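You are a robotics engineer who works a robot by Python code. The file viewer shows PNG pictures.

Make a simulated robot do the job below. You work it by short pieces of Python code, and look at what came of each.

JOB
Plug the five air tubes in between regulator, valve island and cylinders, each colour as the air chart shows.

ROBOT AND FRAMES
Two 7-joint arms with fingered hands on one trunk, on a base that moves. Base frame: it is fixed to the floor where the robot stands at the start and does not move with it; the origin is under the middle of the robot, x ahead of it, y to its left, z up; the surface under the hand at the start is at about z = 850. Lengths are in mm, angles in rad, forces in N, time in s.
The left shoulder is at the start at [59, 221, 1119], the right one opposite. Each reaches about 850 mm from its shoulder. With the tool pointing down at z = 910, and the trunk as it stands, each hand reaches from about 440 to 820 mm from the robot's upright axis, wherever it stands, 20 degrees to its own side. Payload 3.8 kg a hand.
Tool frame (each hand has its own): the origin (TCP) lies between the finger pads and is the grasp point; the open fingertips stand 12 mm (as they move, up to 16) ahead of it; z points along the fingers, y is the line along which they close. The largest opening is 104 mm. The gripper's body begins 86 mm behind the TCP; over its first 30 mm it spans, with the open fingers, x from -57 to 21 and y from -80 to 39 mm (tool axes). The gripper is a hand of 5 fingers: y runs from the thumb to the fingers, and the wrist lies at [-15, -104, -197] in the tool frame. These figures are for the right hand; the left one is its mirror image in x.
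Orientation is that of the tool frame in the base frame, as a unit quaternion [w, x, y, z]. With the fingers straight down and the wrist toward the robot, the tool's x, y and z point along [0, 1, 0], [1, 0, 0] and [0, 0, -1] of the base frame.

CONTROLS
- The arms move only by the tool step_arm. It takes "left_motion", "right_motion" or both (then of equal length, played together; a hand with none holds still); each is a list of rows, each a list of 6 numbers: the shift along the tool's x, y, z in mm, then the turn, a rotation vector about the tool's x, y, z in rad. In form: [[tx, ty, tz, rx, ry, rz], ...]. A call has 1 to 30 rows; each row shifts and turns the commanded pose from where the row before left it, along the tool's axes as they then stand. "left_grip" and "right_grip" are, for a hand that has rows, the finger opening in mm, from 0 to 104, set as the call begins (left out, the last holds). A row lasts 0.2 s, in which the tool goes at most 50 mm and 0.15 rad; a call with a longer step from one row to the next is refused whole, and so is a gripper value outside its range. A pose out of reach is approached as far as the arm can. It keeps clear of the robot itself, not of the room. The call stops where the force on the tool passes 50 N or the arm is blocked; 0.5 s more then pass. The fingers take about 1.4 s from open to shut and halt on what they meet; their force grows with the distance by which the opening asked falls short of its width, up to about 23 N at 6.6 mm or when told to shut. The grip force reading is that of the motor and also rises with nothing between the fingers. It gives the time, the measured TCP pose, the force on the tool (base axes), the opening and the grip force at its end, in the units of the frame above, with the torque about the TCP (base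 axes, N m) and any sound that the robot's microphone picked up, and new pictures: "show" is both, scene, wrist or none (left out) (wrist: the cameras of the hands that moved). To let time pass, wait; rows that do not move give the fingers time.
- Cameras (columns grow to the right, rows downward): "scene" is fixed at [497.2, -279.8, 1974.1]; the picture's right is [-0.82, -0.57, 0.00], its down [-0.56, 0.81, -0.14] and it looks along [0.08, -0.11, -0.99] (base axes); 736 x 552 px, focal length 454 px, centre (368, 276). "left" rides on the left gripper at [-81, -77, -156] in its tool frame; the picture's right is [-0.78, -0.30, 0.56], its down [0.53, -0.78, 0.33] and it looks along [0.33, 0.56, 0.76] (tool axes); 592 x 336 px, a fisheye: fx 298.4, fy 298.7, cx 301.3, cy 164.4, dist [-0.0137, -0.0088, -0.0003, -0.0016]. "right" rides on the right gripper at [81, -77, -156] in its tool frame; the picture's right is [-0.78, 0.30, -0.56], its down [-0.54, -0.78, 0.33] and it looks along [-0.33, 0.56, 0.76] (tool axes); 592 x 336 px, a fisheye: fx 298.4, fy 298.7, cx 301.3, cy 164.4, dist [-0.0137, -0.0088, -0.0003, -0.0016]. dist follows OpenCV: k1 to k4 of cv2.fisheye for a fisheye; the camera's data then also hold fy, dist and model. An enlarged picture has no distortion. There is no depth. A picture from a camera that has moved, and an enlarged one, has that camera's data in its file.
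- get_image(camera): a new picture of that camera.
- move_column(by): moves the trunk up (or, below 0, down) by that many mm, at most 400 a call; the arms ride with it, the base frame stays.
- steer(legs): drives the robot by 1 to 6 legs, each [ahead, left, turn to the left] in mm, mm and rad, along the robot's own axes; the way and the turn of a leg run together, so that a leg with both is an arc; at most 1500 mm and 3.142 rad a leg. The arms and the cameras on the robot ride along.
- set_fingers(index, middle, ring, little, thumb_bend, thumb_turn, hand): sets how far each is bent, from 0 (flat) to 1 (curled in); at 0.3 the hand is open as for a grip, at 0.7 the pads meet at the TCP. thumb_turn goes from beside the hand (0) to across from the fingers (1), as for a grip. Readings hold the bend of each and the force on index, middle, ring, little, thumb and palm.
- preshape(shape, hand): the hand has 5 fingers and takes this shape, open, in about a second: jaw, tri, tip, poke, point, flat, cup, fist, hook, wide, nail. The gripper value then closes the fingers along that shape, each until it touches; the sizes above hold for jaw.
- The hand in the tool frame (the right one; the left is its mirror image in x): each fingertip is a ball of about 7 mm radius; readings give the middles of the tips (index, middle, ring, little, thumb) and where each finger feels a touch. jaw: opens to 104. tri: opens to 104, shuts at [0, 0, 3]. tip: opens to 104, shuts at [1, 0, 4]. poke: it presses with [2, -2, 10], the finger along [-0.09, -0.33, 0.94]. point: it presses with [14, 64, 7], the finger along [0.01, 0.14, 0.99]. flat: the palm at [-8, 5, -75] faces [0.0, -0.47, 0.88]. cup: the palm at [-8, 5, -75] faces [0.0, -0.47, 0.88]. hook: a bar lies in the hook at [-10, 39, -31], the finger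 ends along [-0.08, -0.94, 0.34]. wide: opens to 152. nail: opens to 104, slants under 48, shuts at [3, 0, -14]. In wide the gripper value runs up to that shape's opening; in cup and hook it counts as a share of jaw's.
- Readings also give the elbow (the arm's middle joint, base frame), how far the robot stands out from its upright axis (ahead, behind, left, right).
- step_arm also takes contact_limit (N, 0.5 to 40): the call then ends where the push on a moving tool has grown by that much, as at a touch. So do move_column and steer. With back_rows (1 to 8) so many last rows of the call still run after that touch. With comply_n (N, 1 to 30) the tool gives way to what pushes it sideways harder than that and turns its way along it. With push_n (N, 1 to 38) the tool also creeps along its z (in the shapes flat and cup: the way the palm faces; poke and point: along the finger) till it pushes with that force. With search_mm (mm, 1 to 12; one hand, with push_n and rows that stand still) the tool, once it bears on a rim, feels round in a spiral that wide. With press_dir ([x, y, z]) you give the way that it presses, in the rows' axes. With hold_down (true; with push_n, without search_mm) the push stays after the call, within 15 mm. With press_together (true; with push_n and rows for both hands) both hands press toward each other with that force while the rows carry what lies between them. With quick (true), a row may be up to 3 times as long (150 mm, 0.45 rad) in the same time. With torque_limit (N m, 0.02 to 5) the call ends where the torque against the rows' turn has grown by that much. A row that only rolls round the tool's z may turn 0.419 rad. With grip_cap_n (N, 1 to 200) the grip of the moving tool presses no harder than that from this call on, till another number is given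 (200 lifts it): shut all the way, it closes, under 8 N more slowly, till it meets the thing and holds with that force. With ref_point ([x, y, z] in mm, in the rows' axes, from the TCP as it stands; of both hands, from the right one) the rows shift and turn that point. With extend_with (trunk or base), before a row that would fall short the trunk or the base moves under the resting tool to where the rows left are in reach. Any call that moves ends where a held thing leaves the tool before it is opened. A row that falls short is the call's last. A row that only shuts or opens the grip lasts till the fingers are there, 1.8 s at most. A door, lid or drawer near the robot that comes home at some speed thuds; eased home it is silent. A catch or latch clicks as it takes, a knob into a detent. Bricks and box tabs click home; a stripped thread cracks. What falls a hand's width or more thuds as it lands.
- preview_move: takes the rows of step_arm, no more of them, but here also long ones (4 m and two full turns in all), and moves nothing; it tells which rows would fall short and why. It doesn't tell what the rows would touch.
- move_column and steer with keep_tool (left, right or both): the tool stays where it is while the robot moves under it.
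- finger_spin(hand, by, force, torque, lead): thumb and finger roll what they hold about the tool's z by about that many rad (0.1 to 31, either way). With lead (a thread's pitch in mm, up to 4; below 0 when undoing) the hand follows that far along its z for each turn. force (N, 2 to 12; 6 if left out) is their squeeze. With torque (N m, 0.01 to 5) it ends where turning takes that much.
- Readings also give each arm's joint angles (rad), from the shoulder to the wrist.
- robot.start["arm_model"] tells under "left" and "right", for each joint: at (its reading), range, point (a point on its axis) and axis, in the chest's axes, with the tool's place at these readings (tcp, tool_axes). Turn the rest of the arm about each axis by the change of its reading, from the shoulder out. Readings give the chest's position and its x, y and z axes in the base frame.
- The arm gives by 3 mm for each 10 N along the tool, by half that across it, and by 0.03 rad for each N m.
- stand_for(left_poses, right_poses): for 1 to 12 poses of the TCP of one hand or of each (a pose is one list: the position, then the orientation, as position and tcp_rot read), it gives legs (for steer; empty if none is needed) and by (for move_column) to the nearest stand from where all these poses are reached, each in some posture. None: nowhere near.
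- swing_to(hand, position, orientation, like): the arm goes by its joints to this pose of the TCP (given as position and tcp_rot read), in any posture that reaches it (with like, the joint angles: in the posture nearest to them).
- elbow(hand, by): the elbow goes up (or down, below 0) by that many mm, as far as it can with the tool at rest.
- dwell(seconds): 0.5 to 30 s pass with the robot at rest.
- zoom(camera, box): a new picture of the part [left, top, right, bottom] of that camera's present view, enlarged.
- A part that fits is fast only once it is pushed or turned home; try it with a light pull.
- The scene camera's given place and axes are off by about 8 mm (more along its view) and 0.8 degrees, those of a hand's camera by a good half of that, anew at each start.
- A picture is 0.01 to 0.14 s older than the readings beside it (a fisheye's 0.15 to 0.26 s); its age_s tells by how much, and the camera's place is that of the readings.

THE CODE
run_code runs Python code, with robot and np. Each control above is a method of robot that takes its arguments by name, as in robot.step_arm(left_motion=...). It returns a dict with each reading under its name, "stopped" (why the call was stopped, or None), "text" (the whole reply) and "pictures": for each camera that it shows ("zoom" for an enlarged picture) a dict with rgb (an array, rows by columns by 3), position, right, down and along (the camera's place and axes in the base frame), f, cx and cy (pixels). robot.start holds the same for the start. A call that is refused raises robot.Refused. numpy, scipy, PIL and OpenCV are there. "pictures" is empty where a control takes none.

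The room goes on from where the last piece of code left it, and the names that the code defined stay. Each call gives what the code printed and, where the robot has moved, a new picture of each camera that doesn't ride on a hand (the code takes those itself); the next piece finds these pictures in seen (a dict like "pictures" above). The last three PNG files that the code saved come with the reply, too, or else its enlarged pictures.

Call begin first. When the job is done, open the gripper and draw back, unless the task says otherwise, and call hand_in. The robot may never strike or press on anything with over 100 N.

Request:
begin()

```text
The code runs in /workdir/runs/start0.
clock: 0.0
left_position: [458.2, 4.6, 1180.2]
left_tcp_rot: [0.0, 0.708, 0.706, 0.0]
left_wrist_force: [0.3, -0.1, 0.2]
left_wrist_torque: [-0.03, 0.0, 0.01]
left_opening: 103.5
left_grip_force: 0.0
left_shape: jaw
left_bend: [0.3, 0.3, 0.3, 0.3, 0.3, 0.97]
left_finger forces: [0.1, 0.0, 0.0, 0.0, 0.0, 0.0]
left_fingertips: [[-5.7, 58.0, 2.9], [10.9, 58.7, 4.2], [28.1, 60.4, 0.0], [42.7, 56.8, -19.8], [-0.5, -58.9, 2.1]]
left_joint angles: [1.972, 0.344, -1.026, 1.77, 1.229, -2.011, 1.241]
left_elbow: [332.8, 295.6, 1197.7]
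right_position: [351.7, -430.8, 1098.8]
right_tcp_rot: [0.0, 0.707, 0.707, 0.0]
right_wrist_force: [0.4, -0.2, 0.3]
right_wrist_torque: [0.0, -0.01, 0.02]
right_opening: 103.4
right_grip_force: 0.0
right_shape: jaw
right_bend: [0.3, 0.3, 0.3, 0.3, 0.3, 0.97]
right_finger forces: [0.0, 0.1, 0.0, 0.0, 0.0, 0.1]
right_fingertips: [[5.5, 58.2, 3.1], [-10.7, 58.6, 4.2], [-27.6, 59.2, 0.7], [-43.0, 56.6, -19.0], [0.6, -59.3, 1.6]]
right_joint angles: [0.211, 1.126, 0.909, 2.175, 1.4, -1.976, 0.258]
right_elbow: [80.2, -497.4, 1017.1]
trunk travel left (down, up): [-200.0, 256.0]
robot x, y, heading: [-1.3, -1.4, -0.005]
stands out: [533.0, 316.0, 366.0, 562.0]
chest position: [19.8, -0.1, 1124.9]
chest axes: [[0.9851, 0.0, -0.1721], [0.0, 1.0, 0.0001], [0.1721, -0.0001, 0.9851]]
at 0 s; pictures: scene
```

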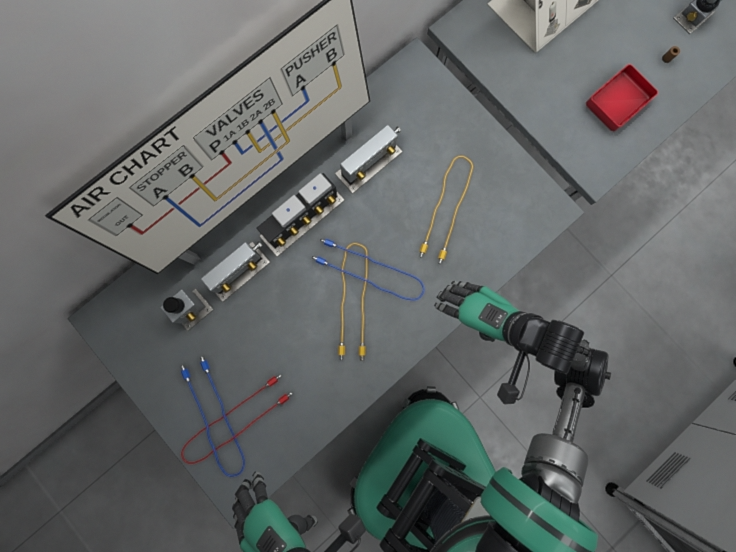

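```python
from PIL import Image
import os
print(robot.start.keys())
print(robot.start['arm_model'])
for k,v in robot.start['pictures'].items(): print(k,{a:b for a,b in v.items() if a!='rgb'})
def save(p,name,scale=1):
    im=Image.fromarray(p['rgb'] if isinstance(p,dict) else p)
    if scale!=1: im=im.resize((int(im.width*scale),int(im.height*scale)),Image.LANCZOS)
    im.save(name)
r=robot.zoom(camera='scene',box=[40,0,400,270]); z1=r['pictures']['zoom']; save(z1,'z1.png'); print(z1['rgb'].shape,{a:b for a,b in z1.items() if a!='rgb'})
r=robot.zoom(camera='scene',box=[150,200,330,335]); z2=r['pictures']['zoom']; save(z2,'z2.png')
r=robot.zoom(camera='scene',box=[250,120,430,255]); z3=r['pictures']['zoom']; save(z3,'z3.png')
```

```text
dict_keys(['stopped', 'text', 'clock', 'left_position', 'left_tcp_rot', 'left_wrist_force', 'left_wrist_torque', 'left_opening', 'left_grip_force', 'left_shape', 'left_bend', 'left_finger forces', 'left_fingertips', 'left_joint angles', 'left_elbow', 'right_position', 'right_tcp_rot', 'right_wrist_force', 'right_wrist_torque', 'right_opening', 'right_grip_force', 'right_shape', 'right_bend', 'right_finger forces', 'right_fingertips', 'right_joint angles', 'right_elbow', 'trunk travel left (down, up)', 'robot x, y, heading', 'stands out', 'chest position', 'chest axes', 'pictures', 'arm_model'])
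{'left': {'at': [1.97205, 0.34331, -1.02643, 1.76994, 1.22889, -2.0101, 1.24075], 'range': [[-1.15192, 2.96706], [-0.40143, 2.56563], [-2.56563, 2.56563], [0.03491, 2.51327], [-2.86234, 2.86234], [-2.00713, 2.00713], [-3.00197, 3.00197]], 'point': [[39.7, 152.2, 0.2], [39.7, 221.2, 0.2], [115.6, 250.7, 32.4], [294.7, 295.7, 125.1], [308.6, 210.9, 192.2], [284.1, 19.9, 304.8], [324.2, 19.9, 267.2]], 'axis': [[0.0, -1.0, 0.0001], [-0.3908, 0.0001, 0.9205], [-0.8667, -0.3367, -0.368], [0.4948, -0.4877, -0.7192], [0.1101, 0.8562, -0.5048], [-0.6462, -0.3243, -0.6908], [-0.7303, 0.0, 0.6831]], 'slides': [False, False, False, False, False, False, False], 'tcp': [420.9, 4.9, 128.5], 'tool_axes': [[-0.0001, 1.0, -0.0001], [0.9851, 0.0001, 0.1721], [0.1721, -0.0001, -0.9851]]}, 'right': {'at': [0.21118, 1.12644, 0.90897, 2.17503, 1.39975, -1.97484, 0.25761], 'range': [[-1.15192, 2.96706], [-0.40143, 2.56563], [-2.56563, 2.56563], [0.03491, 2.51327], [-2.86234, 2.86234], [-2.00713, 2.00713], [-3.00197, 3.00197]], 'point': [[39.7, -152.0, 0.2], [39.7, -221.0, 0.2], [47.6, -300.1, -36.6], [79.4, -494.7, -98.1], [122.8, -497.8, 1.9], [194.2, -445.6, 206.7], [234.4, -445.6, 169.1]], 'axis': [[0.0, -1.0, 0.0001], [-0.9777, 0.0, -0.2098], [0.0902, -0.9029, -0.4203], [-0.8877, -0.2641, 0.377], [0.3203, 0.2339, 0.918], [0.1747, -0.967, 0.1854], [0.7301, 0.0009, -0.6833]], 'slides': [False, False, False, False, False, False, False], 'tcp': [331.0, -430.4, 30.3], 'tool_axes': [[-0.0007, 1.0, 0.0006], [0.9851, 0.0006, 0.1719], [0.1719, 0.0007, -0.9851]]}}
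scene {'position': array([ 497.2, -279.8, 1974.1]), 'right': array([-0.8228, -0.5683,  0.    ]), 'down': array([-0.5629,  0.8149, -0.1379]), 'along': array([ 0.0784, -0.1135, -0.9904]), 'f': 454.0, 'cx': 368.0, 'cy': 276.0, 'age_s': 0.045}
right {'position': array([ 273.8, -350. , 1255.3]), 'right': array([ 0.2962, -0.7761,  0.5566]), 'down': array([-0.7762, -0.5353, -0.3333]), 'along': array([ 0.5566, -0.3333, -0.761 ]), 'f': 298.4, 'cx': 301.3, 'cy': 164.4, 'fy': 298.7, 'dist': array([-0.0137, -0.0088, -0.0003, -0.0016]), 'model': 'fisheye', 'age_s': 0.214}
left {'position': array([ 380.1,  -76.5, 1335.9]), 'right': array([-0.2974, -0.776 , -0.5563]), 'down': array([-0.7766,  0.5356, -0.3319]), 'along': array([ 0.5554,  0.3333, -0.7618]), 'f': 298.4, 'cx': 301.3, 'cy': 164.4, 'fy': 298.7, 'dist': array([-0.0137, -0.0088, -0.0003, -0.0016]), 'model': 'fisheye', 'age_s': 0.181}
(552, 736, 3) {'position': array([ 497.2, -279.8, 1974.1]), 'right': array([-0.8228, -0.5683,  0.    ]), 'down': array([-0.5629,  0.8149, -0.1379]), 'along': array([ 0.0784, -0.1135, -0.9904]), 'f': 928.1, 'cx': 670.6, 'cy': 564.3, 'age_s': 0.045}
at 0 s; pictures: z1.png, z2.png, z3.png
```

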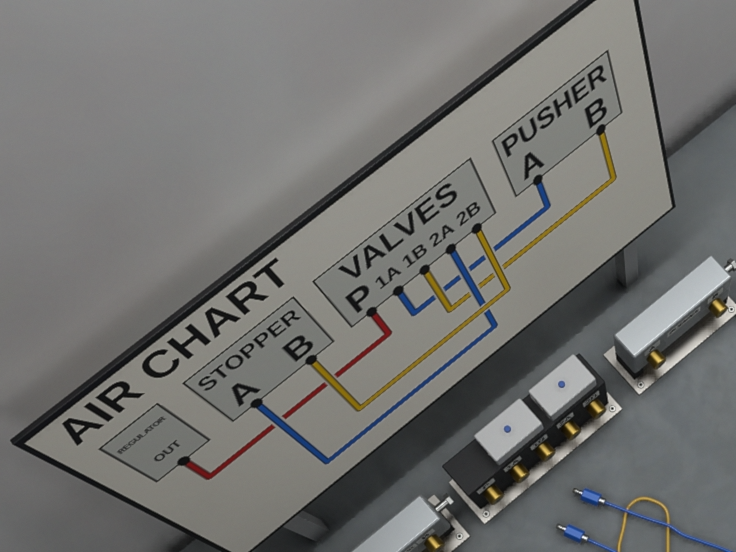

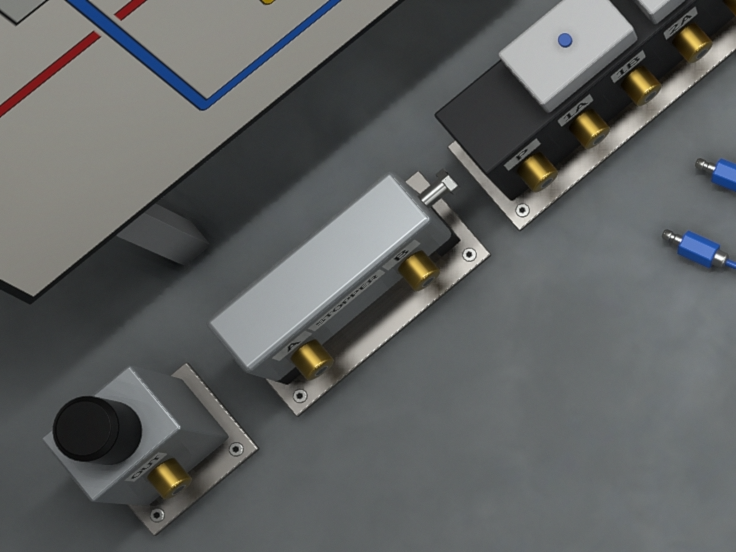

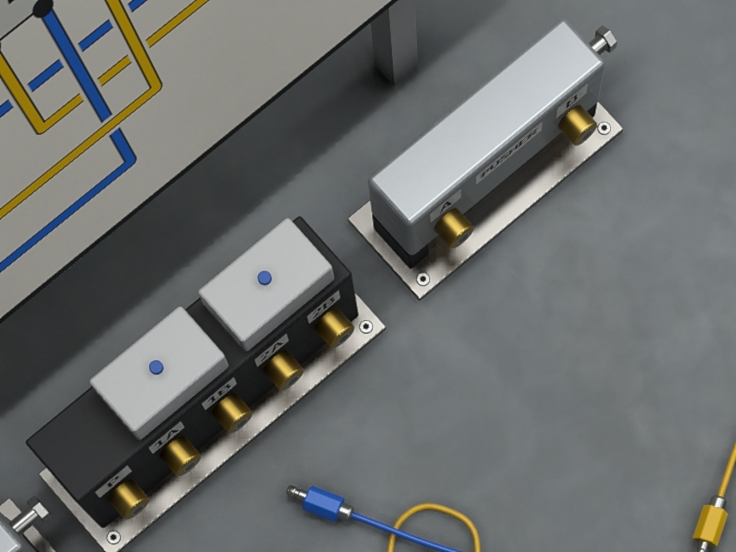

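```python
r=robot.zoom(camera='scene',box=[160,340,340,485]); z4=r['pictures']['zoom']; save(z4,'z1.png')
r=robot.zoom(camera='scene',box=[290,140,510,370]); z5=r['pictures']['zoom']; save(z5,'z2.png')
L=robot.start['pictures']['left']['rgb'];R=robot.start['pictures']['right']['rgb']
save(np.vstack([L,R]),'z3.png',1.5)
```

```text
at 0 s; pictures: z1.png, z2.png, z3.png
```

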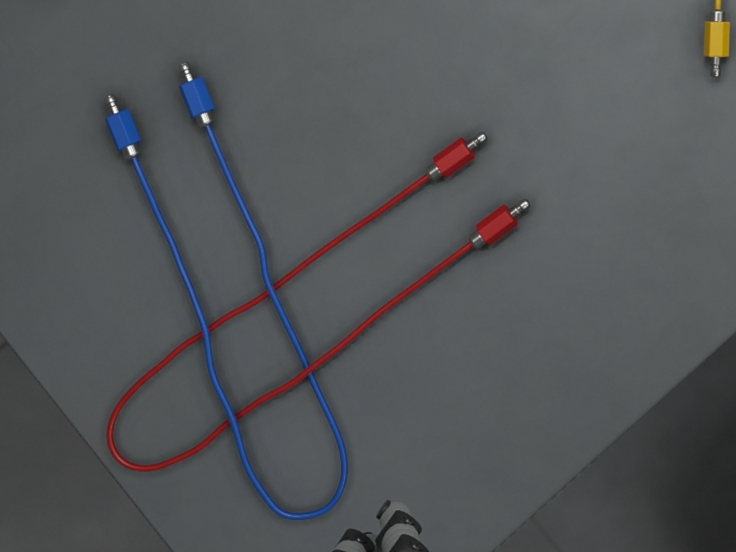

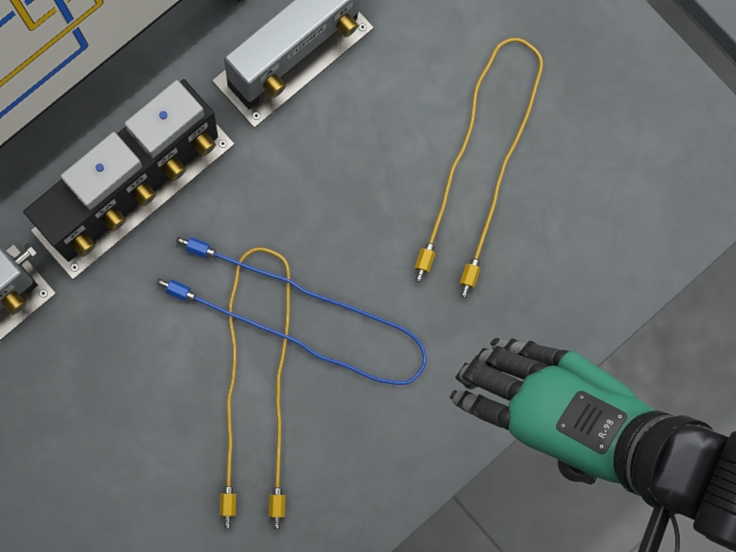

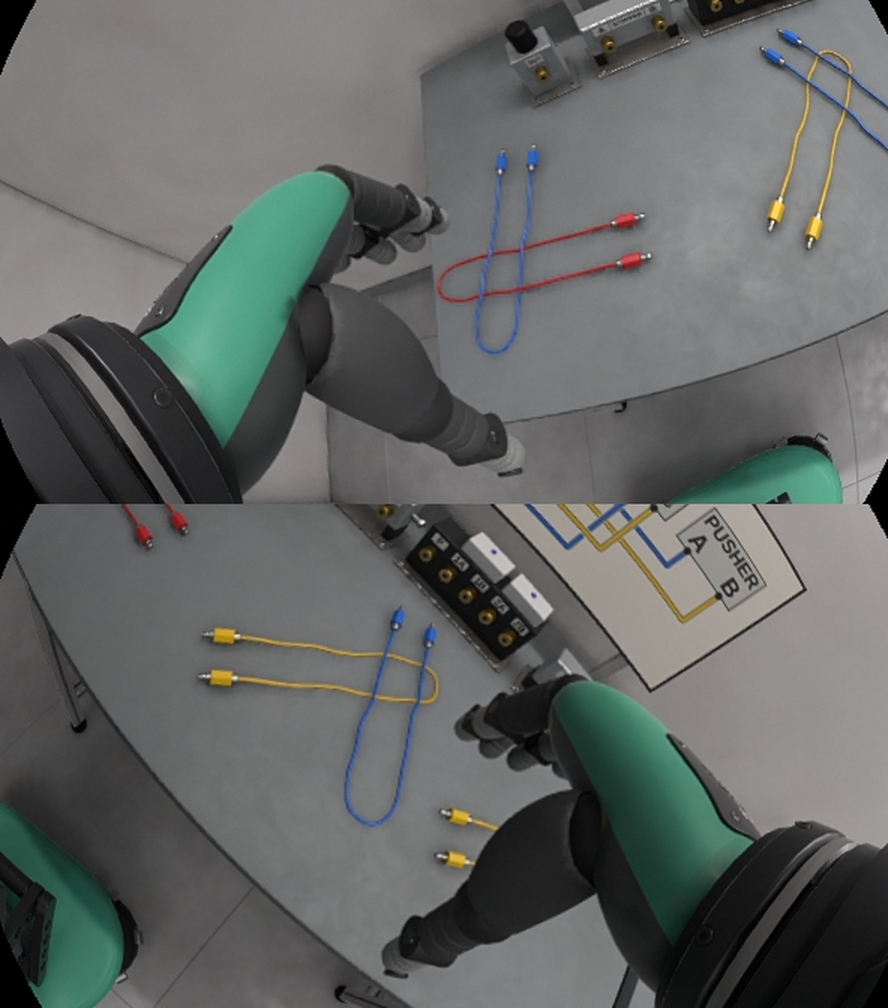

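```python
import cv2
from scipy.spatial.transform import Rotation as Rot
np.set_printoptions(precision=2,suppress=True,linewidth=160)
def ray(p,u,v):
    if p.get('model')=='fisheye':
        K=np.array([[p['f'],0,p['cx']],[0,p['fy'],p['cy']],[0,0,1]])
        x,y=cv2.fisheye.undistortPoints(np.array([[[u,v]]],float),K,np.array(p['dist']))[0,0]
    else:
        x=(u-p['cx'])/p['f']; y=(v-p['cy'])/p.get('fy',p['f'])
    d=x*np.array(p['right'])+y*np.array(p['down'])+np.array(p['along'])
    return np.array(p['position'],float),d/np.linalg.norm(d)
def onz(p,u,v,z):
    o,d=ray(p,u,v); return o+d*(z-o[2])/d[2]
def proj(p,X):
    q=np.array(X,float)-np.array(p['position'])
    c=np.array([q@p['right'],q@p['down'],q@p['along']])
    if p.get('model')=='fisheye':
        r=np.hypot(c[0],c[1]); th=np.arctan2(r,c[2]); k=p['dist']
        td=th*(1+k[0]*th**2+k[1]*th**4+k[2]*th**6+k[3]*th**8)
        return np.array([p['cx']+p['f']*td*c[0]/r,p['cy']+p['fy']*td*c[1]/r])
    return np.array([p['cx']+p['f']*c[0]/c[2],p['cy']+p.get('fy',p['f'])*c[1]/c[2]])
def tri(rays):
    A=np.zeros((3,3));b=np.zeros(3)
    for o,d in rays:
        M=np.eye(3)-np.outer(d,d);A+=M;b+=M@o
    X=np.linalg.solve(A,b)
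    return X,[np.linalg.norm(np.cross(X-o,d)) for o,d in rays]
S0=robot.start['pictures']['scene'];L0=robot.start['pictures']['left'];R0=robot.start['pictures']['right']
print('plugs')
for n,p,u,v in [('b1',z4,122,129),('b2',z4,198,96),('r1',z4,455,158),('r2',z4,497,225),('b3',z5,199,248),('b4',z5,178,290),('y1',z5,228,505),('y2',z5,277,506),('y3',z5,425,262),('y4',z5,470,276)]:
    print(n,onz(p,u,v,858))
print('ports')
for n,p,u,v in [('OUT',z2,176,484),('SA',z2,319,366),('SB',z2,426,278),('P',z2,545,178),('1A',z3,187,462),('1B',z3,238,418),('2A',z3,290,377),('2B',z3,341,333),('PA',z3,461,234),('PB',z3,584,131)]:
    print(n,onz(p,u,v,890))
print('table')
for u,v in [(68,318),(420,40),(595,207),(230,510)]: print(onz(S0,u,v,850))
print(tri([ray(z4,455,158),ray(L0,627/1.5,221/1.5)]))
print(tri([ray(z5,228,505),ray(L0,776/1.5,212/1.5),ray(R0,224/1.5,(636-504)/1.5)]))
print(tri([ray(z2,176,484),ray(L0,543/1.5,74/1.5)]))
print(tri([ray(z2,545,178),ray(R0,427/1.5,(555-504)/1.5)]))
print(tri([ray(z3,341,333),ray(R0,505/1.5,(640-504)/1.5)]))
```

```text
plugs
b1 [812.32  38.36 858.  ]
b2 [785.24  -5.3  858.  ]
r1 [628.23 -66.97 858.  ]
r2 [582.14 -48.77 858.  ]
b3 [ 711.82 -421.01  858.  ]
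b4 [ 704.05 -372.28  858.  ]
y1 [ 534.5  -221.35  858.  ]
y2 [ 493.16 -248.69  858.  ]
y3 [ 509.27 -542.8   858.  ]
y4 [ 462.5  -557.07  858.  ]
ports
OUT [867.83 -83.6  890.  ]
SA [ 841.   -186.07  890.  ]
SB [ 820.52 -263.79  890.  ]
P [ 798.17 -352.49  890.  ]
1A [ 788.63 -391.    890.  ]
1B [ 779.3  -430.25  890.  ]
2A [ 768.33 -468.6   890.  ]
2B [ 758.87 -508.36  890.  ]
PA [ 734.72 -600.65  890.  ]
PB [ 710.13 -697.53  890.  ]
table
[1135.95   98.3   850.  ]
[  835.84 -1016.62   850.  ]
[ 210.27 -884.5   850.  ]
[537.84 227.73 850.  ]
(array([622.6 , -76.94, 857.51]), [np.float64(11.28035514373185), np.float64(11.280355143731832)])
(array([ 528.55, -233.42,  847.99]), [np.float64(14.050680753583107), np.float64(9.40363188752163), np.float64(5.274327683376411)])
(array([858.  , -98.28, 903.57]), [np.float64(12.741699624639985), np.float64(12.741699624640086)])
(array([ 800.58, -362.02,  882.25]), [np.float64(8.985451682818507), np.float64(8.98545168281844)])
(array([ 758.89, -519.51,  881.64]), [np.float64(9.49020051677328), np.float64(9.49020051677325)])
at 0 s; pictures: none, as the robot has not moved
```

```python
print('chart BR',tri([ray(S0,370,101),ray(R0,651/1.5,(691-504)/1.5)]))
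print('legs',onz(S0,197,263,850),onz(S0,348,140,850))
def zoomat(cam,u,v,w=123):
    W,H=(736,552) if cam=='scene' else (592,336)
    h=w*H/W
    l=min(max(u-w/2,0),W-w);t=min(max(v-h/2,0),H-h)
    return robot.zoom(camera=cam,box=[int(round(l)),int(round(t)),int(round(l+w)),int(round(t+h))])['pictures']['zoom']
a=zoomat('scene',280,388,60); save(a,'z1.png'); print(a['f'],a['rgb'].shape)
b=zoomat('scene',222,432,90); save(b,'z2.png')
c=zoomat('right',310,60,110); save(c,'z3.png');print({k:v for k,v in c.items() if k!='rgb'},c['rgb'].shape)
def plen(p,pts):
    P=np.array([onz(p,u,v,853) for u,v in pts]);return np.linalg.norm(np.diff(P,axis=0),axis=1).sum()
print('blue L',plen(z4,[(135,158),(172,245),(205,331),(211,372),(232,417),(250,475),(275,510),(305,517),(335,503),(345,465),(330,415),(308,372),(272,290),(262,245),(208,127)]))
print('red',plen(z4,[(428,178),(310,262),(272,290),(207,331),(150,370),(118,405),(110,440),(125,464),(155,467),(195,450),(232,417),(308,372),(380,312),(472,245)]))
print('blue R',plen(z5,[(213,253),(289,282),(320,300),(400,326),(420,342),(425,365),(410,382),(380,380),(320,357),(287,338),(194,297)]))
print('yel mid',plen(z5,[(228,485),(230,400),(235,350),(231,315),(240,262),(260,248),(282,257),(289,282),(287,338),(279,385),(278,488)]))
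print('yel R',plen(z5,[(431,243),(450,175),(470,130),(480,80),(497,47),(517,39),(538,50),(541,75),(525,125),(503,175),(477,258)]))
```

```text
chart BR (array([ 807.5 , -752.64,  963.18]), [np.float64(9.64796978932766), np.float64(9.647969789327636)])
legs [ 958.06 -191.81  850.  ] [ 832.7 -673.7  850. ]
5568.7 (552, 736, 3)
{'position': array([ 273.8, -350. , 1255.3]), 'right': array([ 0.3 , -0.78,  0.56]), 'down': array([-0.78, -0.54, -0.33]), 'along': array([ 0.56, -0.33, -0.76]), 'f': 1467.4, 'cx': 247.6, 'cy': 845.2, 'age_s': 0.214} (592, 592, 3)
blue L 524.7891785489958
red 527.583927534575
blue R 527.9158416519859
yel mid 524.3634547270264
yel R 519.9632027323496
at 0 s; pictures: z1.png, z2.png, z3.png
```

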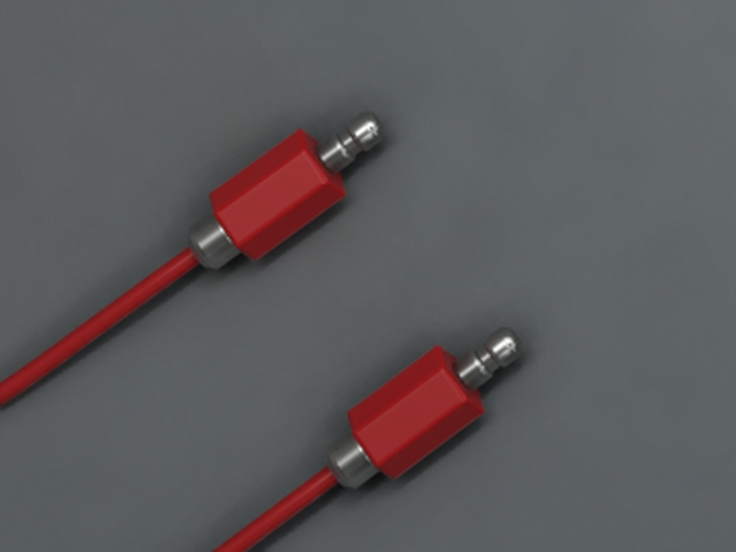

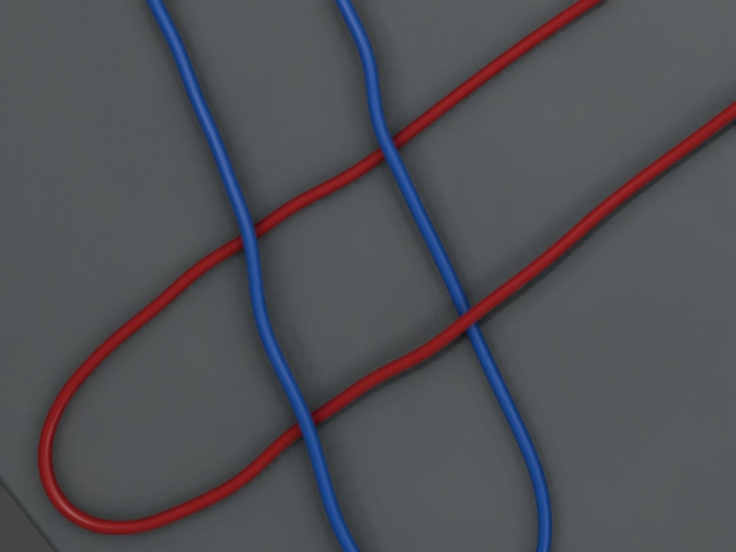

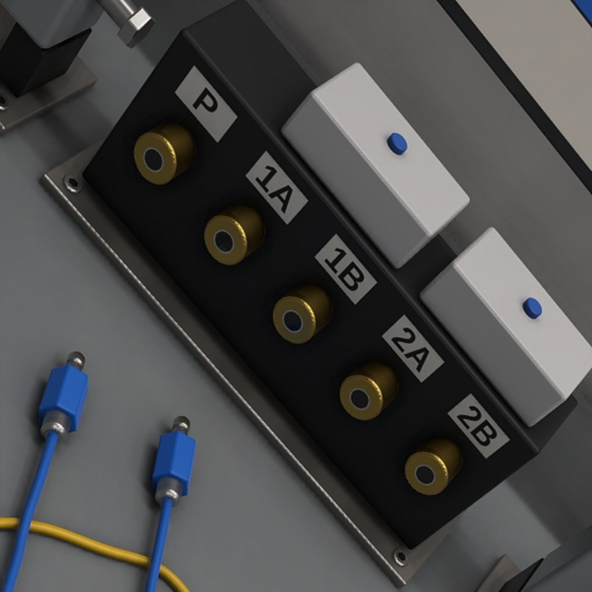

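```python
ST={}
def upd(r):
    for k,v in r.items():
        if k not in('pictures','text'): ST[k]=v
    return r
upd(robot.start)
def q2R(q): return Rot.from_quat([q[1],q[2],q[3],q[0]]).as_matrix()
def R2q(R):
    q=Rot.from_matrix(R).as_quat(); return [float(q[3]),float(q[0]),float(q[1]),float(q[2])]
def pose(h): return np.array(ST[h+'_position'],float),q2R(ST[h+'_tcp_rot'])
def rows_to(p0,R0_,p1,R1,step=40,astep=0.13,n=None):
    rv=Rot.from_matrix(R0_.T@R1).as_rotvec()
    if n is None: n=max(1,int(np.ceil(max(np.linalg.norm(p1-p0)/step,np.linalg.norm(rv)/astep))))
    rows=[];R=R0_.copy()
    for i in range(n):
        rows.append([float(x) for x in np.r_[R.T@((p1-p0)/n),rv/n]]);R=R@Rot.from_rotvec(rv/n).as_matrix()
    return rows
def brief(h):
    p,R=pose(h);print(h,'p',p,'F',ST[h+'_wrist_force'],'open',ST[h+'_opening'],'gf',ST[h+'_grip_force'],'q',ST[h+'_joint angles'],'stop',ST.get('stopped'),'t',ST['clock'])
ims=[]
r=upd(robot.preshape(shape='tip',hand='right'));print(r['text'])
ims.append(robot.get_image(camera='right')['pictures']['right']['rgb'])
r=upd(robot.step_arm(right_motion=[[0]*6],right_grip=14,show='wrist'));print(r['text']);ims.append(r['pictures']['right']['rgb'])
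a=zoomat('scene',475,305,123);save(a,'z2.png')
r=upd(robot.preshape(shape='tri',hand='right'))
r=upd(robot.step_arm(right_motion=[[0]*6],right_grip=14,show='wrist'));print(r['text']);ims.append(r['pictures']['right']['rgb'])
save(np.vstack(ims),'z1.png')
```

```text
clock: 0.9
left_position: [458.2, 4.6, 1180.2]
left_tcp_rot: [0.0, 0.708, 0.706, 0.0]
left_wrist_force: [0.4, 0.3, 0.0]
left_wrist_torque: [0.03, 0.02, -0.02]
left_opening: 103.5
left_grip_force: 0.1
left_shape: jaw
left_bend: [0.3, 0.3, 0.3, 0.3, 0.3, 0.97]
left_finger forces: [0.1, 0.0, 0.1, 0.1, 0.0, 0.0]
left_fingertips: [[-5.7, 58.0, 2.9], [10.9, 58.7, 4.2], [28.1, 60.4, 0.0], [42.7, 56.8, -19.8], [-0.5, -58.9, 2.1]]
left_joint angles: [1.972, 0.344, -1.026, 1.77, 1.229, -2.011, 1.241]
left_elbow: [332.8, 295.6, 1197.7]
right_position: [351.6, -430.8, 1098.9]
right_tcp_rot: [0.0, 0.707, 0.707, -0.001]
right_wrist_force: [0.3, -0.7, -1.0]
right_wrist_torque: [-0.02, -0.05, -0.01]
right_opening: 102.9
right_grip_force: 0.0
right_shape: tip
right_bend: [0.31, 0.9, 0.92, 0.92, 0.3, 0.97]
right_finger forces: [0.0, 0.0, 0.0, 0.0, 0.1, 0.1]
right_fingertips: [[0.8, 57.8, 3.4], [-9.2, -4.2, -42.2], [-25.0, -8.4, -51.4], [-36.6, -8.5, -55.3], [0.6, -59.3, 1.6]]
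right_joint angles: [0.211, 1.126, 0.909, 2.175, 1.4, -1.976, 0.258]
right_elbow: [80.2, -497.4, 1017.1]
trunk travel left (down, up): [-200.0, 256.0]
robot x, y, heading: [-1.3, -1.4, -0.005]
stands out: [533.0, 316.0, 366.0, 562.0]
chest position: [19.8, -0.1, 1124.9]
chest axes: [[0.9851, 0.0, -0.1721], [0.0, 1.0, 0.0001], [0.1721, -0.0001, 0.9851]]
clock: 3.1
left_position: [458.2, 4.6, 1180.2]
left_tcp_rot: [0.0, 0.708, 0.706, 0.0]
left_wrist_force: [0.1, 0.2, -0.4]
left_mean force: [0.16, -0.09, -0.15]
left_wrist_torque: [-0.01, 0.02, 0.02]
left_opening: 103.5
left_grip_force: 0.1
left_shape: jaw
left_bend: [0.3, 0.3, 0.3, 0.3, 0.3, 0.97]
left_finger forces: [0.0, 0.1, 0.0, 0.0, 0.0, 0.0]
left_fingertips: [[-5.7, 58.0, 2.9], [10.9, 58.7, 4.2], [28.1, 60.4, 0.0], [42.7, 56.8, -19.8], [-0.5, -58.9, 2.1]]
left_joint angles: [1.972, 0.344, -1.026, 1.77, 1.229, -2.011, 1.241]
left_elbow: [332.8, 295.6, 1197.7]
right_position: [351.7, -430.8, 1098.8]
right_tcp_rot: [0.0, 0.707, 0.707, 0.0]
right_wrist_force: [0.4, -0.1, 0.3]
right_mean force: [0.08, 0.01, 0.04]
right_wrist_torque: [0.02, -0.02, 0.0]
right_opening: 11.3
right_grip_force: 0.2
right_shape: tip
right_bend: [0.65, 0.93, 0.95, 0.96, 0.65, 1.0]
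right_finger forces: [0.0, 0.0, 0.0, 0.0, 0.1, 0.0]
right_fingertips: [[0.8, 12.5, 4.0], [-8.5, -3.9, -46.9], [-25.2, -6.8, -55.6], [-36.1, -8.7, -62.0], [-0.1, -15.3, 2.6]]
right_joint angles: [0.211, 1.126, 0.909, 2.175, 1.4, -1.976, 0.258]
right_elbow: [80.2, -497.4, 1017.1]
right joints allow a turn about the tool's z of: [0.698, -2.967]
trunk travel left (down, up): [-200.0, 256.0]
robot x, y, heading: [-1.3, -1.4, -0.005]
stands out: [533.0, 316.0, 366.0, 562.0]
chest position: [19.8, -0.1, 1124.9]
chest axes: [[0.9851, 0.0, -0.1721], [0.0, 1.0, 0.0001], [0.1721, -0.0001, 0.9851]]
clock: 6.2
left_position: [458.2, 4.6, 1180.2]
left_tcp_rot: [0.0, 0.708, 0.706, 0.0]
left_wrist_force: [0.4, -0.4, -0.4]
left_mean force: [-0.15, 0.14, 0.05]
left_wrist_torque: [-0.03, 0.0, 0.0]
left_opening: 103.5
left_grip_force: 0.0
left_shape: jaw
left_bend: [0.3, 0.3, 0.3, 0.3, 0.3, 0.97]
left_finger forces: [0.0, 0.1, 0.1, 0.0, 0.0, 0.1]
left_fingertips: [[-5.7, 58.0, 2.9], [10.9, 58.7, 4.2], [28.1, 60.4, 0.0], [42.7, 56.8, -19.8], [-0.5, -58.9, 2.1]]
left_joint angles: [1.972, 0.344, -1.026, 1.77, 1.229, -2.011, 1.241]
left_elbow: [332.8, 295.6, 1197.7]
right_position: [351.7, -430.8, 1098.9]
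right_tcp_rot: [0.0, 0.707, 0.707, 0.0]
right_wrist_force: [0.0, 0.1, -0.5]
right_mean force: [-0.02, -0.13, 0.06]
right_wrist_torque: [-0.03, 0.01, 0.02]
right_opening: 17.1
right_grip_force: 12.2
right_shape: tri
right_bend: [0.69, 0.68, 0.96, 0.97, 0.64, 1.0]
right_finger forces: [0.0, 0.0, 0.0, 0.0, 0.1, 0.1]
right_fingertips: [[7.6, 10.2, 2.9], [-9.6, 11.8, 2.0], [-25.2, -6.8, -55.6], [-36.0, -8.6, -63.2], [1.7, -9.9, 1.0]]
right_joint angles: [0.211, 1.126, 0.909, 2.175, 1.4, -1.976, 0.258]
right_elbow: [80.2, -497.4, 1017.1]
right joints allow a turn about the tool's z of: [0.698, -2.967]
trunk travel left (down, up): [-200.0, 256.0]
robot x, y, heading: [-1.3, -1.4, -0.005]
stands out: [533.0, 316.0, 366.0, 562.0]
chest position: [19.8, -0.1, 1124.9]
chest axes: [[0.9851, 0.0, -0.1721], [0.0, 1.0, 0.0001], [0.1721, -0.0001, 0.9851]]
at 6 s; pictures: scene, z2.png, z1.png
```

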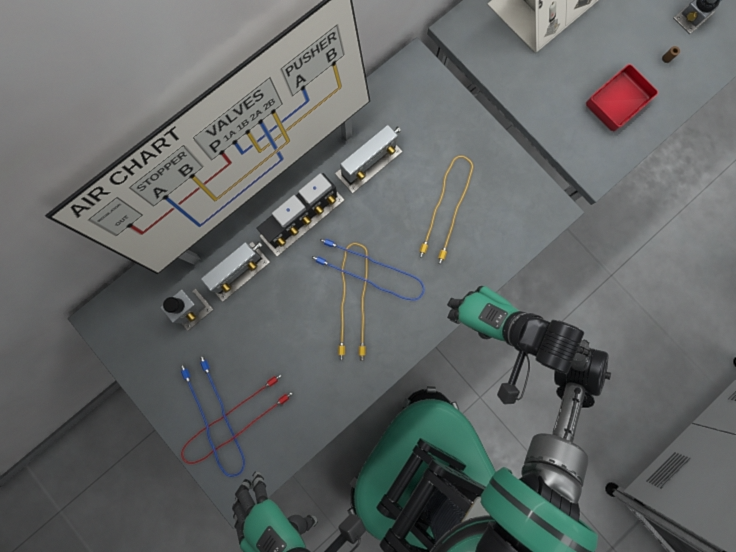

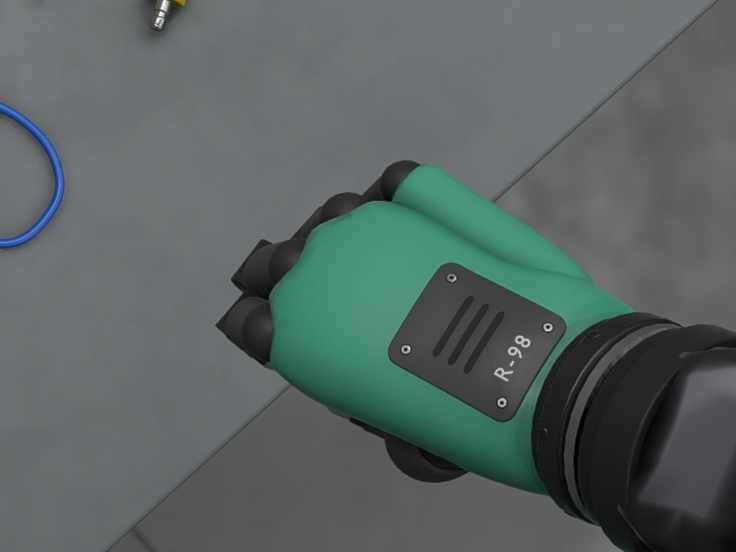

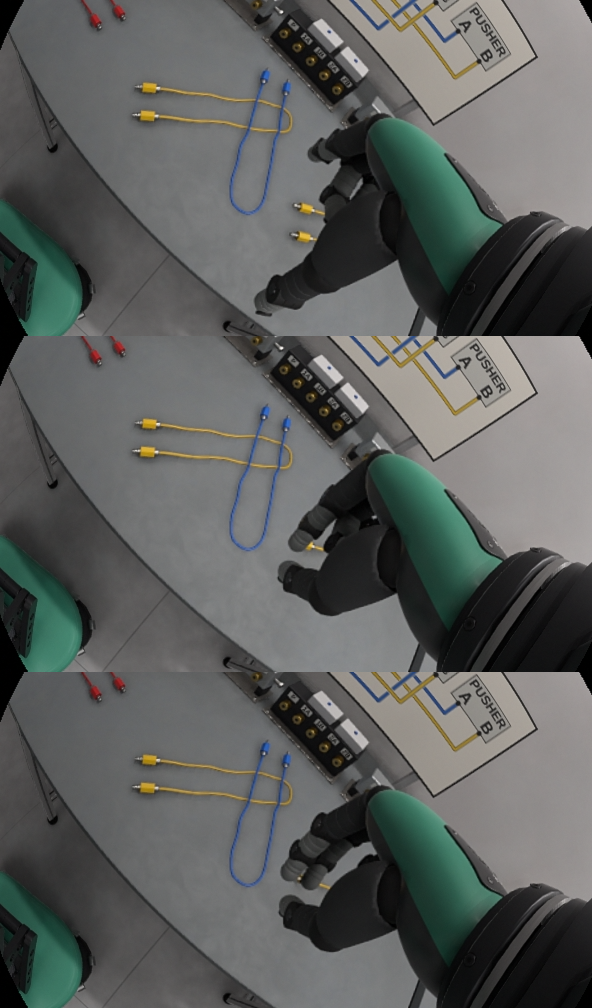

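```python
from scipy.optimize import least_squares
AM=robot.start['arm_model']
def rodr(a,t):
    K=np.array([[0,-a[2],a[1]],[a[2],0,-a[0]],[-a[1],a[0],0]]);return np.eye(3)+np.sin(t)*K+(1-np.cos(t))*K@K
MD={}
for h in('left','right'):
    m=AM[h];ax=np.array(m['axis']);ax/=np.linalg.norm(ax,axis=1)[:,None]
    U,_,Vt=np.linalg.svd(np.array(m['tool_axes']).T)
    MD[h]=dict(at=np.array(m['at']),rg=np.array(m['range']),pt=np.array(m['point']),ax=ax,tcp=np.array(m['tcp']),R=U@Vt)
def fk(h,q,full=False):
    m=MD[h];R=np.eye(3);t=np.zeros(3);P=[];A=[]
    for i in range(7):
        P.append(R@m['pt'][i]+t);A.append(R@m['ax'][i])
        Ri=rodr(m['ax'][i],q[i]-m['at'][i]);t=R@(m['pt'][i]-Ri@m['pt'][i])+t;R=R@Ri
    if full: return R@m['tcp']+t,R@m['R'],np.array(P),np.array(A)
    return R@m['tcp']+t,R@m['R']
def chest(): return np.array(ST['chest position'],float),np.array(ST['chest axes']).T
def ik(h,p,R,q0,ch=None,it=60,center=0.15):
    cp,cR=ch if ch is not None else chest()
    pt=cR.T@(p-cp);Rt=cR.T@R;m=MD[h];q=np.array(q0,float);lo=m['rg'][:,0];hi=m['rg'][:,1];mid=(lo+hi)/2;half=(hi-lo)/2
    for k in range(it):
        x,Rx,P,A=fk(h,q,True)
        e=np.r_[(pt-x)/300,Rot.from_matrix(Rt@Rx.T).as_rotvec()]
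        J=np.vstack([np.cross(A,x-P).T/300,A.T])
        Ji=J.T@np.linalg.inv(J@J.T+1e-3*np.eye(6))
        dq=Ji@e
        if k<it-8: dq+=(np.eye(7)-Ji@J)@(-center*((q-mid)/half)**5)
        s=np.abs(dq).max()
        if s>0.4:dq*=0.4/s
        q=np.clip(q+dq,lo,hi)
    x,Rx,P,A=fk(h,q,True)
    err=np.linalg.norm(pt-x)+300*np.linalg.norm(Rot.from_matrix(Rt@Rx.T).as_rotvec())
    return q,err,np.minimum(q-lo,hi-q).min(),cR@P[3]+cp
def Rz(a): return rodr(np.array([0,0,1.]),a)
def toolR(h,head,tilt=0.,rev=False):
    # plug axis horizontal with heading head; fingers lean forward along it by tilt
    f=np.array([np.cos(head),np.sin(head),0]);up=np.array([0,0,1.])
    z=np.sin(tilt)*f-np.cos(tilt)*up; xf=np.cos(tilt)*f+np.sin(tilt)*up
    s=(1 if h=='right' else -1)*(-1 if rev else 1)
    x=s*xf;y=np.cross(z,x);return np.c_[x,y,z]
for h in('left','right'):
    cp,cR=chest();x,R=fk(h,ST[h+'_joint angles']);print(cR@x+cp)
ch0=chest()
import time;t0=time.time()
qr=ST['right_joint angles']
for rev,tilt in[(False,0.0),(False,0.3),(False,0.6),(True,0.6)]:
  print('rev',rev,'tilt',tilt)
  for u in(600,680,760):
    out=[]
    for v in(-450,-300,-150,0,150):
        q,e,mg,el=ik('right',np.array([u,v,885.]),toolR('right',0,tilt,rev),qr,ch0)
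        out.append('%5.0f %4.2f el%4.0f q4 %.1f'%(e,mg,el[2],q[3]))
    print(u,' | '.join(out))
print(time.time()-t0)
```

```text
[ 456.58    5.22 1179.15]
[ 350.85 -430.5  1097.48]
rev False tilt 0.0
600     0 0.12 el1200 q4 1.2 |    27 0.00 el1184 q4 1.3 |   227 0.00 el1171 q4 1.3 |   459 0.00 el1173 q4 1.2 |   690 0.00 el1174 q4 1.1
680   148 0.00 el1161 q4 0.6 |   213 0.00 el1167 q4 0.8 |   375 0.00 el1170 q4 0.9 |   570 0.00 el1172 q4 0.9 |   777 0.00 el1173 q4 0.9
760   297 0.00 el1160 q4 0.4 |   304 0.00 el1164 q4 0.7 |   462 0.00 el1169 q4 0.8 |   699 0.00 el1171 q4 0.7 |   880 0.00 el1172 q4 0.7
rev False tilt 0.3
600     0 0.24 el 997 q4 1.5 |     0 0.00 el 986 q4 1.6 |   155 0.00 el1171 q4 1.5 |   422 0.00 el1173 q4 1.4 |   604 0.00 el1175 q4 1.3
680     0 0.38 el1004 q4 1.1 |     0 0.18 el 998 q4 1.2 |   286 0.00 el1170 q4 1.2 |   518 0.00 el1172 q4 1.2 |   723 0.00 el1174 q4 1.1
760    34 0.53 el1051 q4 0.6 |   357 0.00 el1166 q4 0.6 |   442 0.00 el1169 q4 0.9 |   634 0.00 el1171 q4 0.9 |   845 0.00 el1173 q4 0.9
rev False tilt 0.6
600     0 0.42 el 902 q4 1.8 |     0 0.22 el 874 q4 1.8 |     0 0.17 el 877 q4 1.7 |   345 0.00 el1174 q4 1.6 |   543 0.00 el1176 q4 1.5
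680     0 0.54 el 942 q4 1.4 |     0 0.34 el 919 q4 1.4 |     0 0.23 el 933 q4 1.3 |   459 0.00 el1173 q4 1.3 |   642 0.00 el1175 q4 1.3
760     0 0.75 el1006 q4 0.8 |     0 0.55 el 989 q4 0.9 |     0 0.33 el1030 q4 0.6 |   593 0.00 el1171 q4 1.1 |   754 0.00 el1174 q4 1.1
rev True tilt 0.6
600     0 0.59 el1004 q4 1.1 |     0 0.82 el 982 q4 1.6 |     0 0.78 el 977 q4 1.7 |     0 0.85 el 978 q4 1.7 |     0 0.54 el1009 q4 1.4
680     0 0.23 el1080 q4 0.3 |     0 0.77 el1001 q4 1.1 |     0 0.93 el 990 q4 1.3 |     0 0.73 el 999 q4 1.2 |     0 0.35 el1043 q4 0.8
760    99 0.00 el1117 q4 0.0 |    16 0.41 el1059 q4 0.4 |     0 0.62 el1038 q4 0.7 |     0 0.41 el1060 q4 0.5 |    75 0.00 el1088 q4 0.0
3.31201434135437
at 6 s; pictures: none, as the robot has not moved
```

```python
rng=np.random.default_rng(0)
def ikall(h,p,R,ch=None,n=14):
    m=MD[h];res=[]
    for i in range(n):
        q0=m['rg'][:,0]+(m['rg'][:,1]-m['rg'][:,0])*(0.15+0.7*rng.random(7))
        q,e,mg,el=ik(h,p,R,q0,ch,it=40)
        if e<2: res.append((mg,q,el))
    return sorted(res,key=lambda x:-x[0])
for v in(-400,-200,0):
    print(v)
    for mg,q,el in ikall('right',np.array([640,v,885.]),toolR('right',0,0.45),ch0)[:6]: print('  %.2f'%mg,q,el)
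def move(h,p1,R1=None,step=40,astep=0.13,grip=None,**kw):
    p0,R0_=pose(h)
    if R1 is None:R1=R0_
    rows=rows_to(p0,R0_,np.array(p1,float),R1,step,astep)
    for i in range(0,len(rows),30):
        a={h+'_motion':rows[i:i+30]}
        if grip is not None:a[h+'_grip']=grip
        r=upd(robot.step_arm(**a,**kw))
        if r['stopped']:print('STOPPED',r['stopped']);break
    return r
p,R=pose('right')
r=move('right',p+np.array([0,0,0]),rodr(np.array([0,1.,0]),0.0)@Rz(0.7)@R,grip=40,show='wrist');brief('right')
save(r['pictures']['right'],'z1.png',1.5)
```

```text
-400
  0.55 [ 1.77  0.95 -1.78  1.52  0.82 -1.46  2.41] [ 252.02 -442.18 1116.9 ]
  0.42 [ 1.56  0.96 -1.5   1.52 -2.44  1.54 -0.81] [ 247.79 -443.41 1085.55]
  0.33 [ 0.84 -0.07  0.28  1.52  2.4   1.51 -1.87] [ 260.88 -208.56  905.6 ]
  0.30 [ 0.81  0.41 -0.19  1.52 -0.21 -1.71  1.65] [ 243.43 -332.76  919.11]
  0.29 [ 0.85 -0.11  0.33  1.52 -0.79 -1.48  1.24] [ 263.04 -197.18  908.65]
  0.18 [ 0.89 -0.22  0.44  1.52  2.24  1.41 -1.97] [ 268.67 -169.7   919.43]
-200
  0.35 [ 1.85  0.49 -1.89  1.46 -2.14  1.66 -0.42] [ 328.99 -334.55 1137.24]
  0.21 [ 0.82 -0.19 -0.17  1.46 -0.8  -1.78  1.65] [ 254.25 -161.54  907.38]
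  0.21 [ 0.82 -0.16 -0.2   1.46  2.38  1.79 -1.47] [ 255.93 -168.07  907.2 ]
  0.21 [ 0.82 -0.19 -0.17  1.46 -0.8  -1.77  1.65] [ 253.92 -160.25  907.45]
  0.18 [ 0.84 -0.11 -0.25  1.46 -0.7  -1.83  1.71] [ 259.61 -181.99  907.63]
  0.15 [ 0.85 -0.06 -0.31  1.46 -0.62 -1.86  1.75] [ 263.5  -196.11  909.23]
0
  0.26 [ 1.76 -0.14 -1.84  0.9  -2.06  1.75 -0.4 ] [ 344.56 -153.47 1115.52]
  0.26 [ 1.79 -0.14 -1.89  0.9  -2.    1.72 -0.39] [ 344.05 -151.44 1122.25]
  0.20 [ 1.69 -0.12 -1.71  0.9   0.93 -1.8   2.71] [ 344.69 -156.89 1098.65]
  0.10 [ 1.52 -0.12 -1.4   0.9   0.56 -1.9   2.59] [ 339.21 -156.16 1060.06]
  0.05 [ 1.16 -0.35 -0.63  0.9  -0.45 -1.93  2.19] [ 295.7  -105.32  989.03]
  0.03 [ 1.14 -0.37 -0.59  0.9  -0.5  -1.92  2.17] [ 292.55 -101.    987.26]
right p [ 352.8 -430.9 1098.2] F [-0.1, 0.9, -0.1] open 39.3 gf 0.1 q [0.07, 1.232, 0.944, 1.923, 1.82, -1.871, -0.382] stop None t 7.9
at 8 s; pictures: scene, z1.png
```

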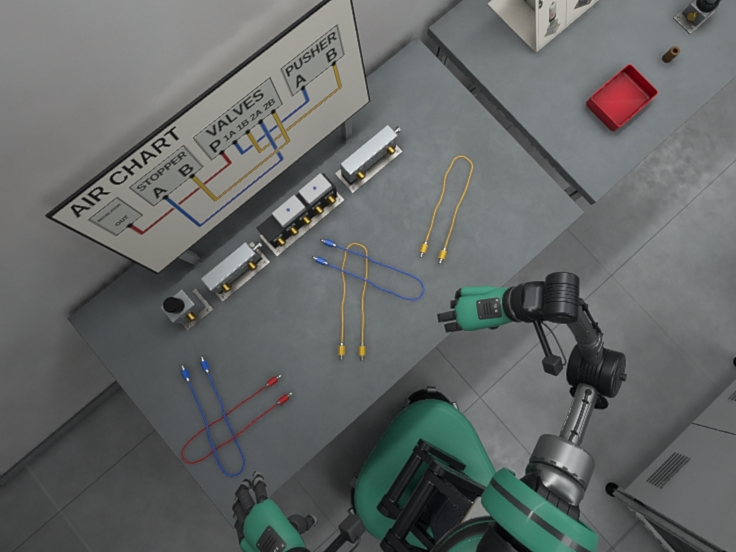

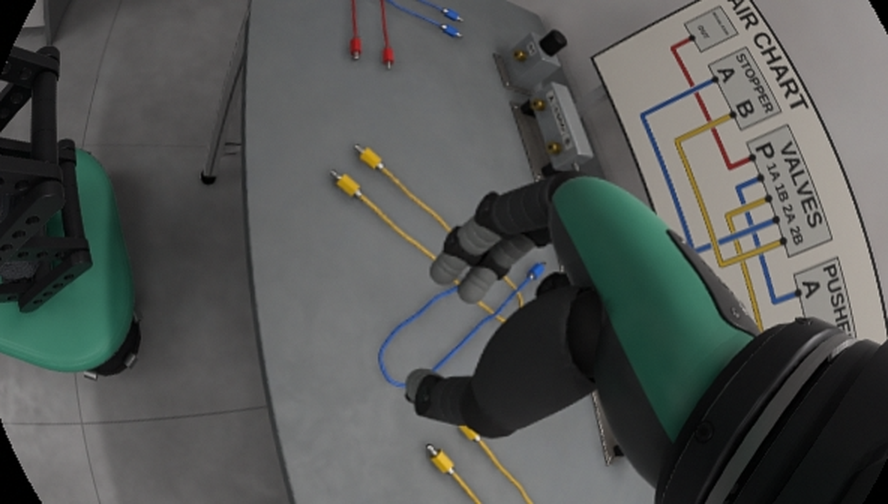

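```python
R1p=r['pictures']['right']
a=robot.zoom(camera='scene',box=[330,372,570,552])['pictures']['zoom'];save(a,'z1.png')
b=robot.zoom(camera='right',box=[0,0,260,260])['pictures']['zoom'];save(b,'z2.png');print(b['rgb'].shape)
```

```text
(592, 592, 3)
at 8 s; pictures: z1.png, z2.png
```

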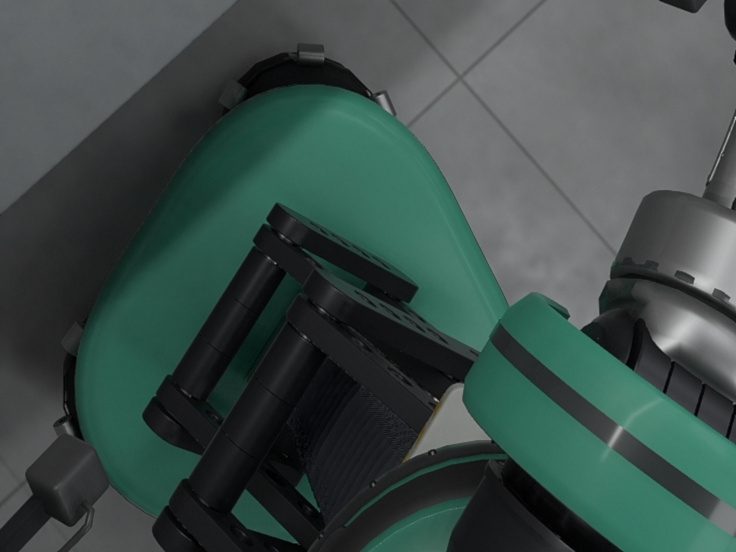

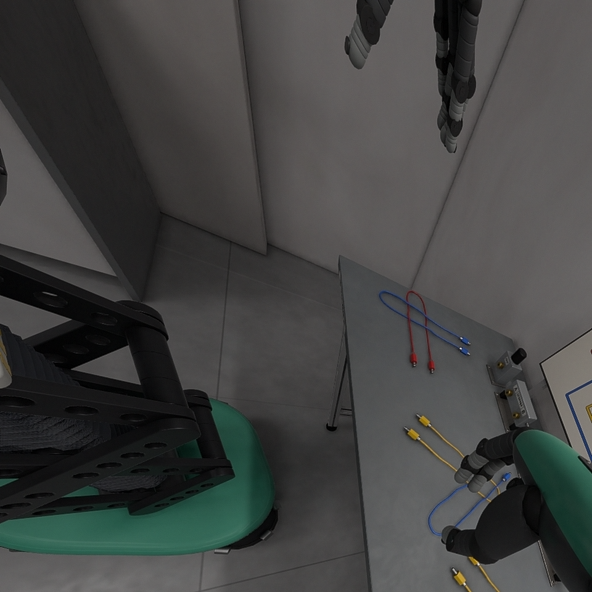

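```python
print(tri([ray(a,315,282),ray(b,192,430)]))
print(tri([ray(a,277,212),ray(b,228,470)]))
print(tri([ray(a,160,525),ray(b,145,310)]))
print(tri([ray(a,310,55),ray(b,262,537)]))
HD=-0.252
def T(p): return Rz(-HD)@np.array(p,float)
def B(p): return Rz(HD)@np.array(p,float)
print('edge',T(onz(b,341,256,850)),T(onz(b,366,560,850)),T(onz(R1p,243/1.5,150/1.5,850)),T(onz(R1p,290/1.5,490/1.5,850)))
print('leg',T(onz(b,332,428,0)))
print(robot.stand_for(right_poses=[[*map(float,B([830,-400,885])),*R2q(toolR('right',HD,0.45))]]))
```

```text
(array([145.12, -96.68, 644.24]), [np.float64(6.75234881125475), np.float64(6.752348811254735)])
(array([149.41, -96.65, 383.41]), [np.float64(10.032789096042375), np.float64(10.03278909604233)])
(array([146.49, 142.18, 684.99]), [np.float64(15.122431336605086), np.float64(15.122431336605178)])
(array([ 127.  , -250.74, -133.8 ]), [np.float64(7.110477617610392), np.float64(7.110477617610442)])
edge [414.19 339.28 850.  ] [ 415.24 -367.58  850.  ] [413.12 -99.67 850.  ] [ 418.47 -432.48  850.  ]
leg [463.21 309.7    0.  ]
{'stopped': None, 'text': 'legs: [[150.0, 0.0, 0.0]]\nby: 0.0', 'legs': [[150.0, 0.0, 0.0]], 'by': 0.0, 'pictures': {}}
at 8 s; pictures: scene
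```

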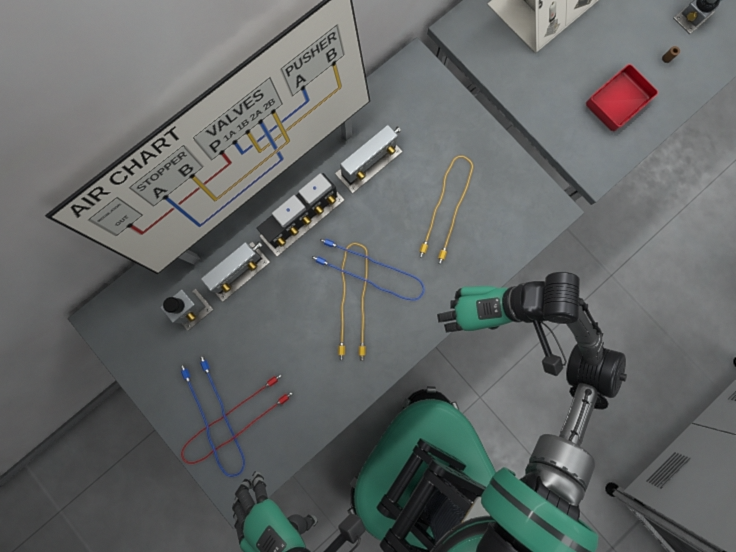

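```python
print('cab foot',T(onz(S0,610,488,0)),T(onz(S0,736,385,800)),T(onz(S0,640,485,800)))
print('other table',T(onz(S0,592,203,850)),T(onz(S0,736,75,850)))
p,R=pose('right')
r=move('right',p+np.array([30,60,40]),Rz(-0.7)@R);brief('right')
r=upd(robot.steer(legs=[[0,0,-0.247],[210,-160,0]]));print(r['text'])
```

```text
cab foot [-561.2 -502.8    0. ] [-144.42 -774.46  800.  ] [-153.67 -419.19  800.  ]
other table [ 436.7 -805.8  850. ] [  435.76 -1344.46   850.  ]
right p [ 383.7 -369.1 1138.3] F [-0.1, 0.1, -0.9] open 39.3 gf 0.1 q [0.07, 1.463, 0.911, 2.154, 1.588, -1.749, 0.499] stop None t 9.6
clock: 13.1
left_position: [611.1, -309.6, 1179.2]
left_tcp_rot: [0.0, 0.787, 0.617, 0.0]
left_wrist_force: [-0.2, -0.5, -1.0]
left_wrist_torque: [0.01, -0.01, 0.03]
left_opening: 103.5
left_grip_force: 0.1
left_shape: jaw
left_bend: [0.3, 0.3, 0.3, 0.3, 0.3, 0.97]
left_finger forces: [0.0, 0.0, 0.1, 0.1, 0.1, 0.0]
left_fingertips: [[-5.7, 58.0, 2.9], [10.9, 58.7, 4.2], [28.1, 60.4, 0.0], [42.7, 56.8, -19.8], [-0.5, -58.9, 2.1]]
left_joint angles: [1.969, 0.346, -1.028, 1.772, 1.227, -2.007, 1.241]
left_elbow: [558.6, 3.5, 1196.5]
right_position: [449.3, -657.0, 1138.8]
right_tcp_rot: [0.002, 0.787, 0.618, -0.002]
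right_wrist_force: [0.0, 0.7, -0.4]
right_wrist_torque: [0.06, 0.02, -0.02]
right_opening: 39.3
right_grip_force: 0.1
right_shape: tri
right_bend: [0.54, 0.54, 0.95, 0.96, 0.55, 1.0]
right_finger forces: [0.1, 0.1, 0.1, 0.1, 0.0, 0.0]
right_fingertips: [[9.1, 27.3, 3.8], [-9.0, 26.5, 3.3], [-25.6, -6.7, -54.7], [-36.5, -8.2, -62.1], [-0.6, -27.9, 3.2]]
right_joint angles: [0.07, 1.461, 0.913, 2.152, 1.588, -1.751, 0.496]
right_elbow: [116.3, -724.0, 1111.3]
trunk travel left (down, up): [-201.0, 255.0]
robot x, y, heading: [164.8, -205.1, -0.242]
stands out: [534.0, 357.0, 365.0, 582.0]
chest position: [185.0, -210.1, 1127.4]
chest axes: [[0.9566, -0.2355, -0.1715], [0.2392, 0.971, 0.0006], [0.1664, -0.0416, 0.9852]]
at 13 s; pictures: scene
```

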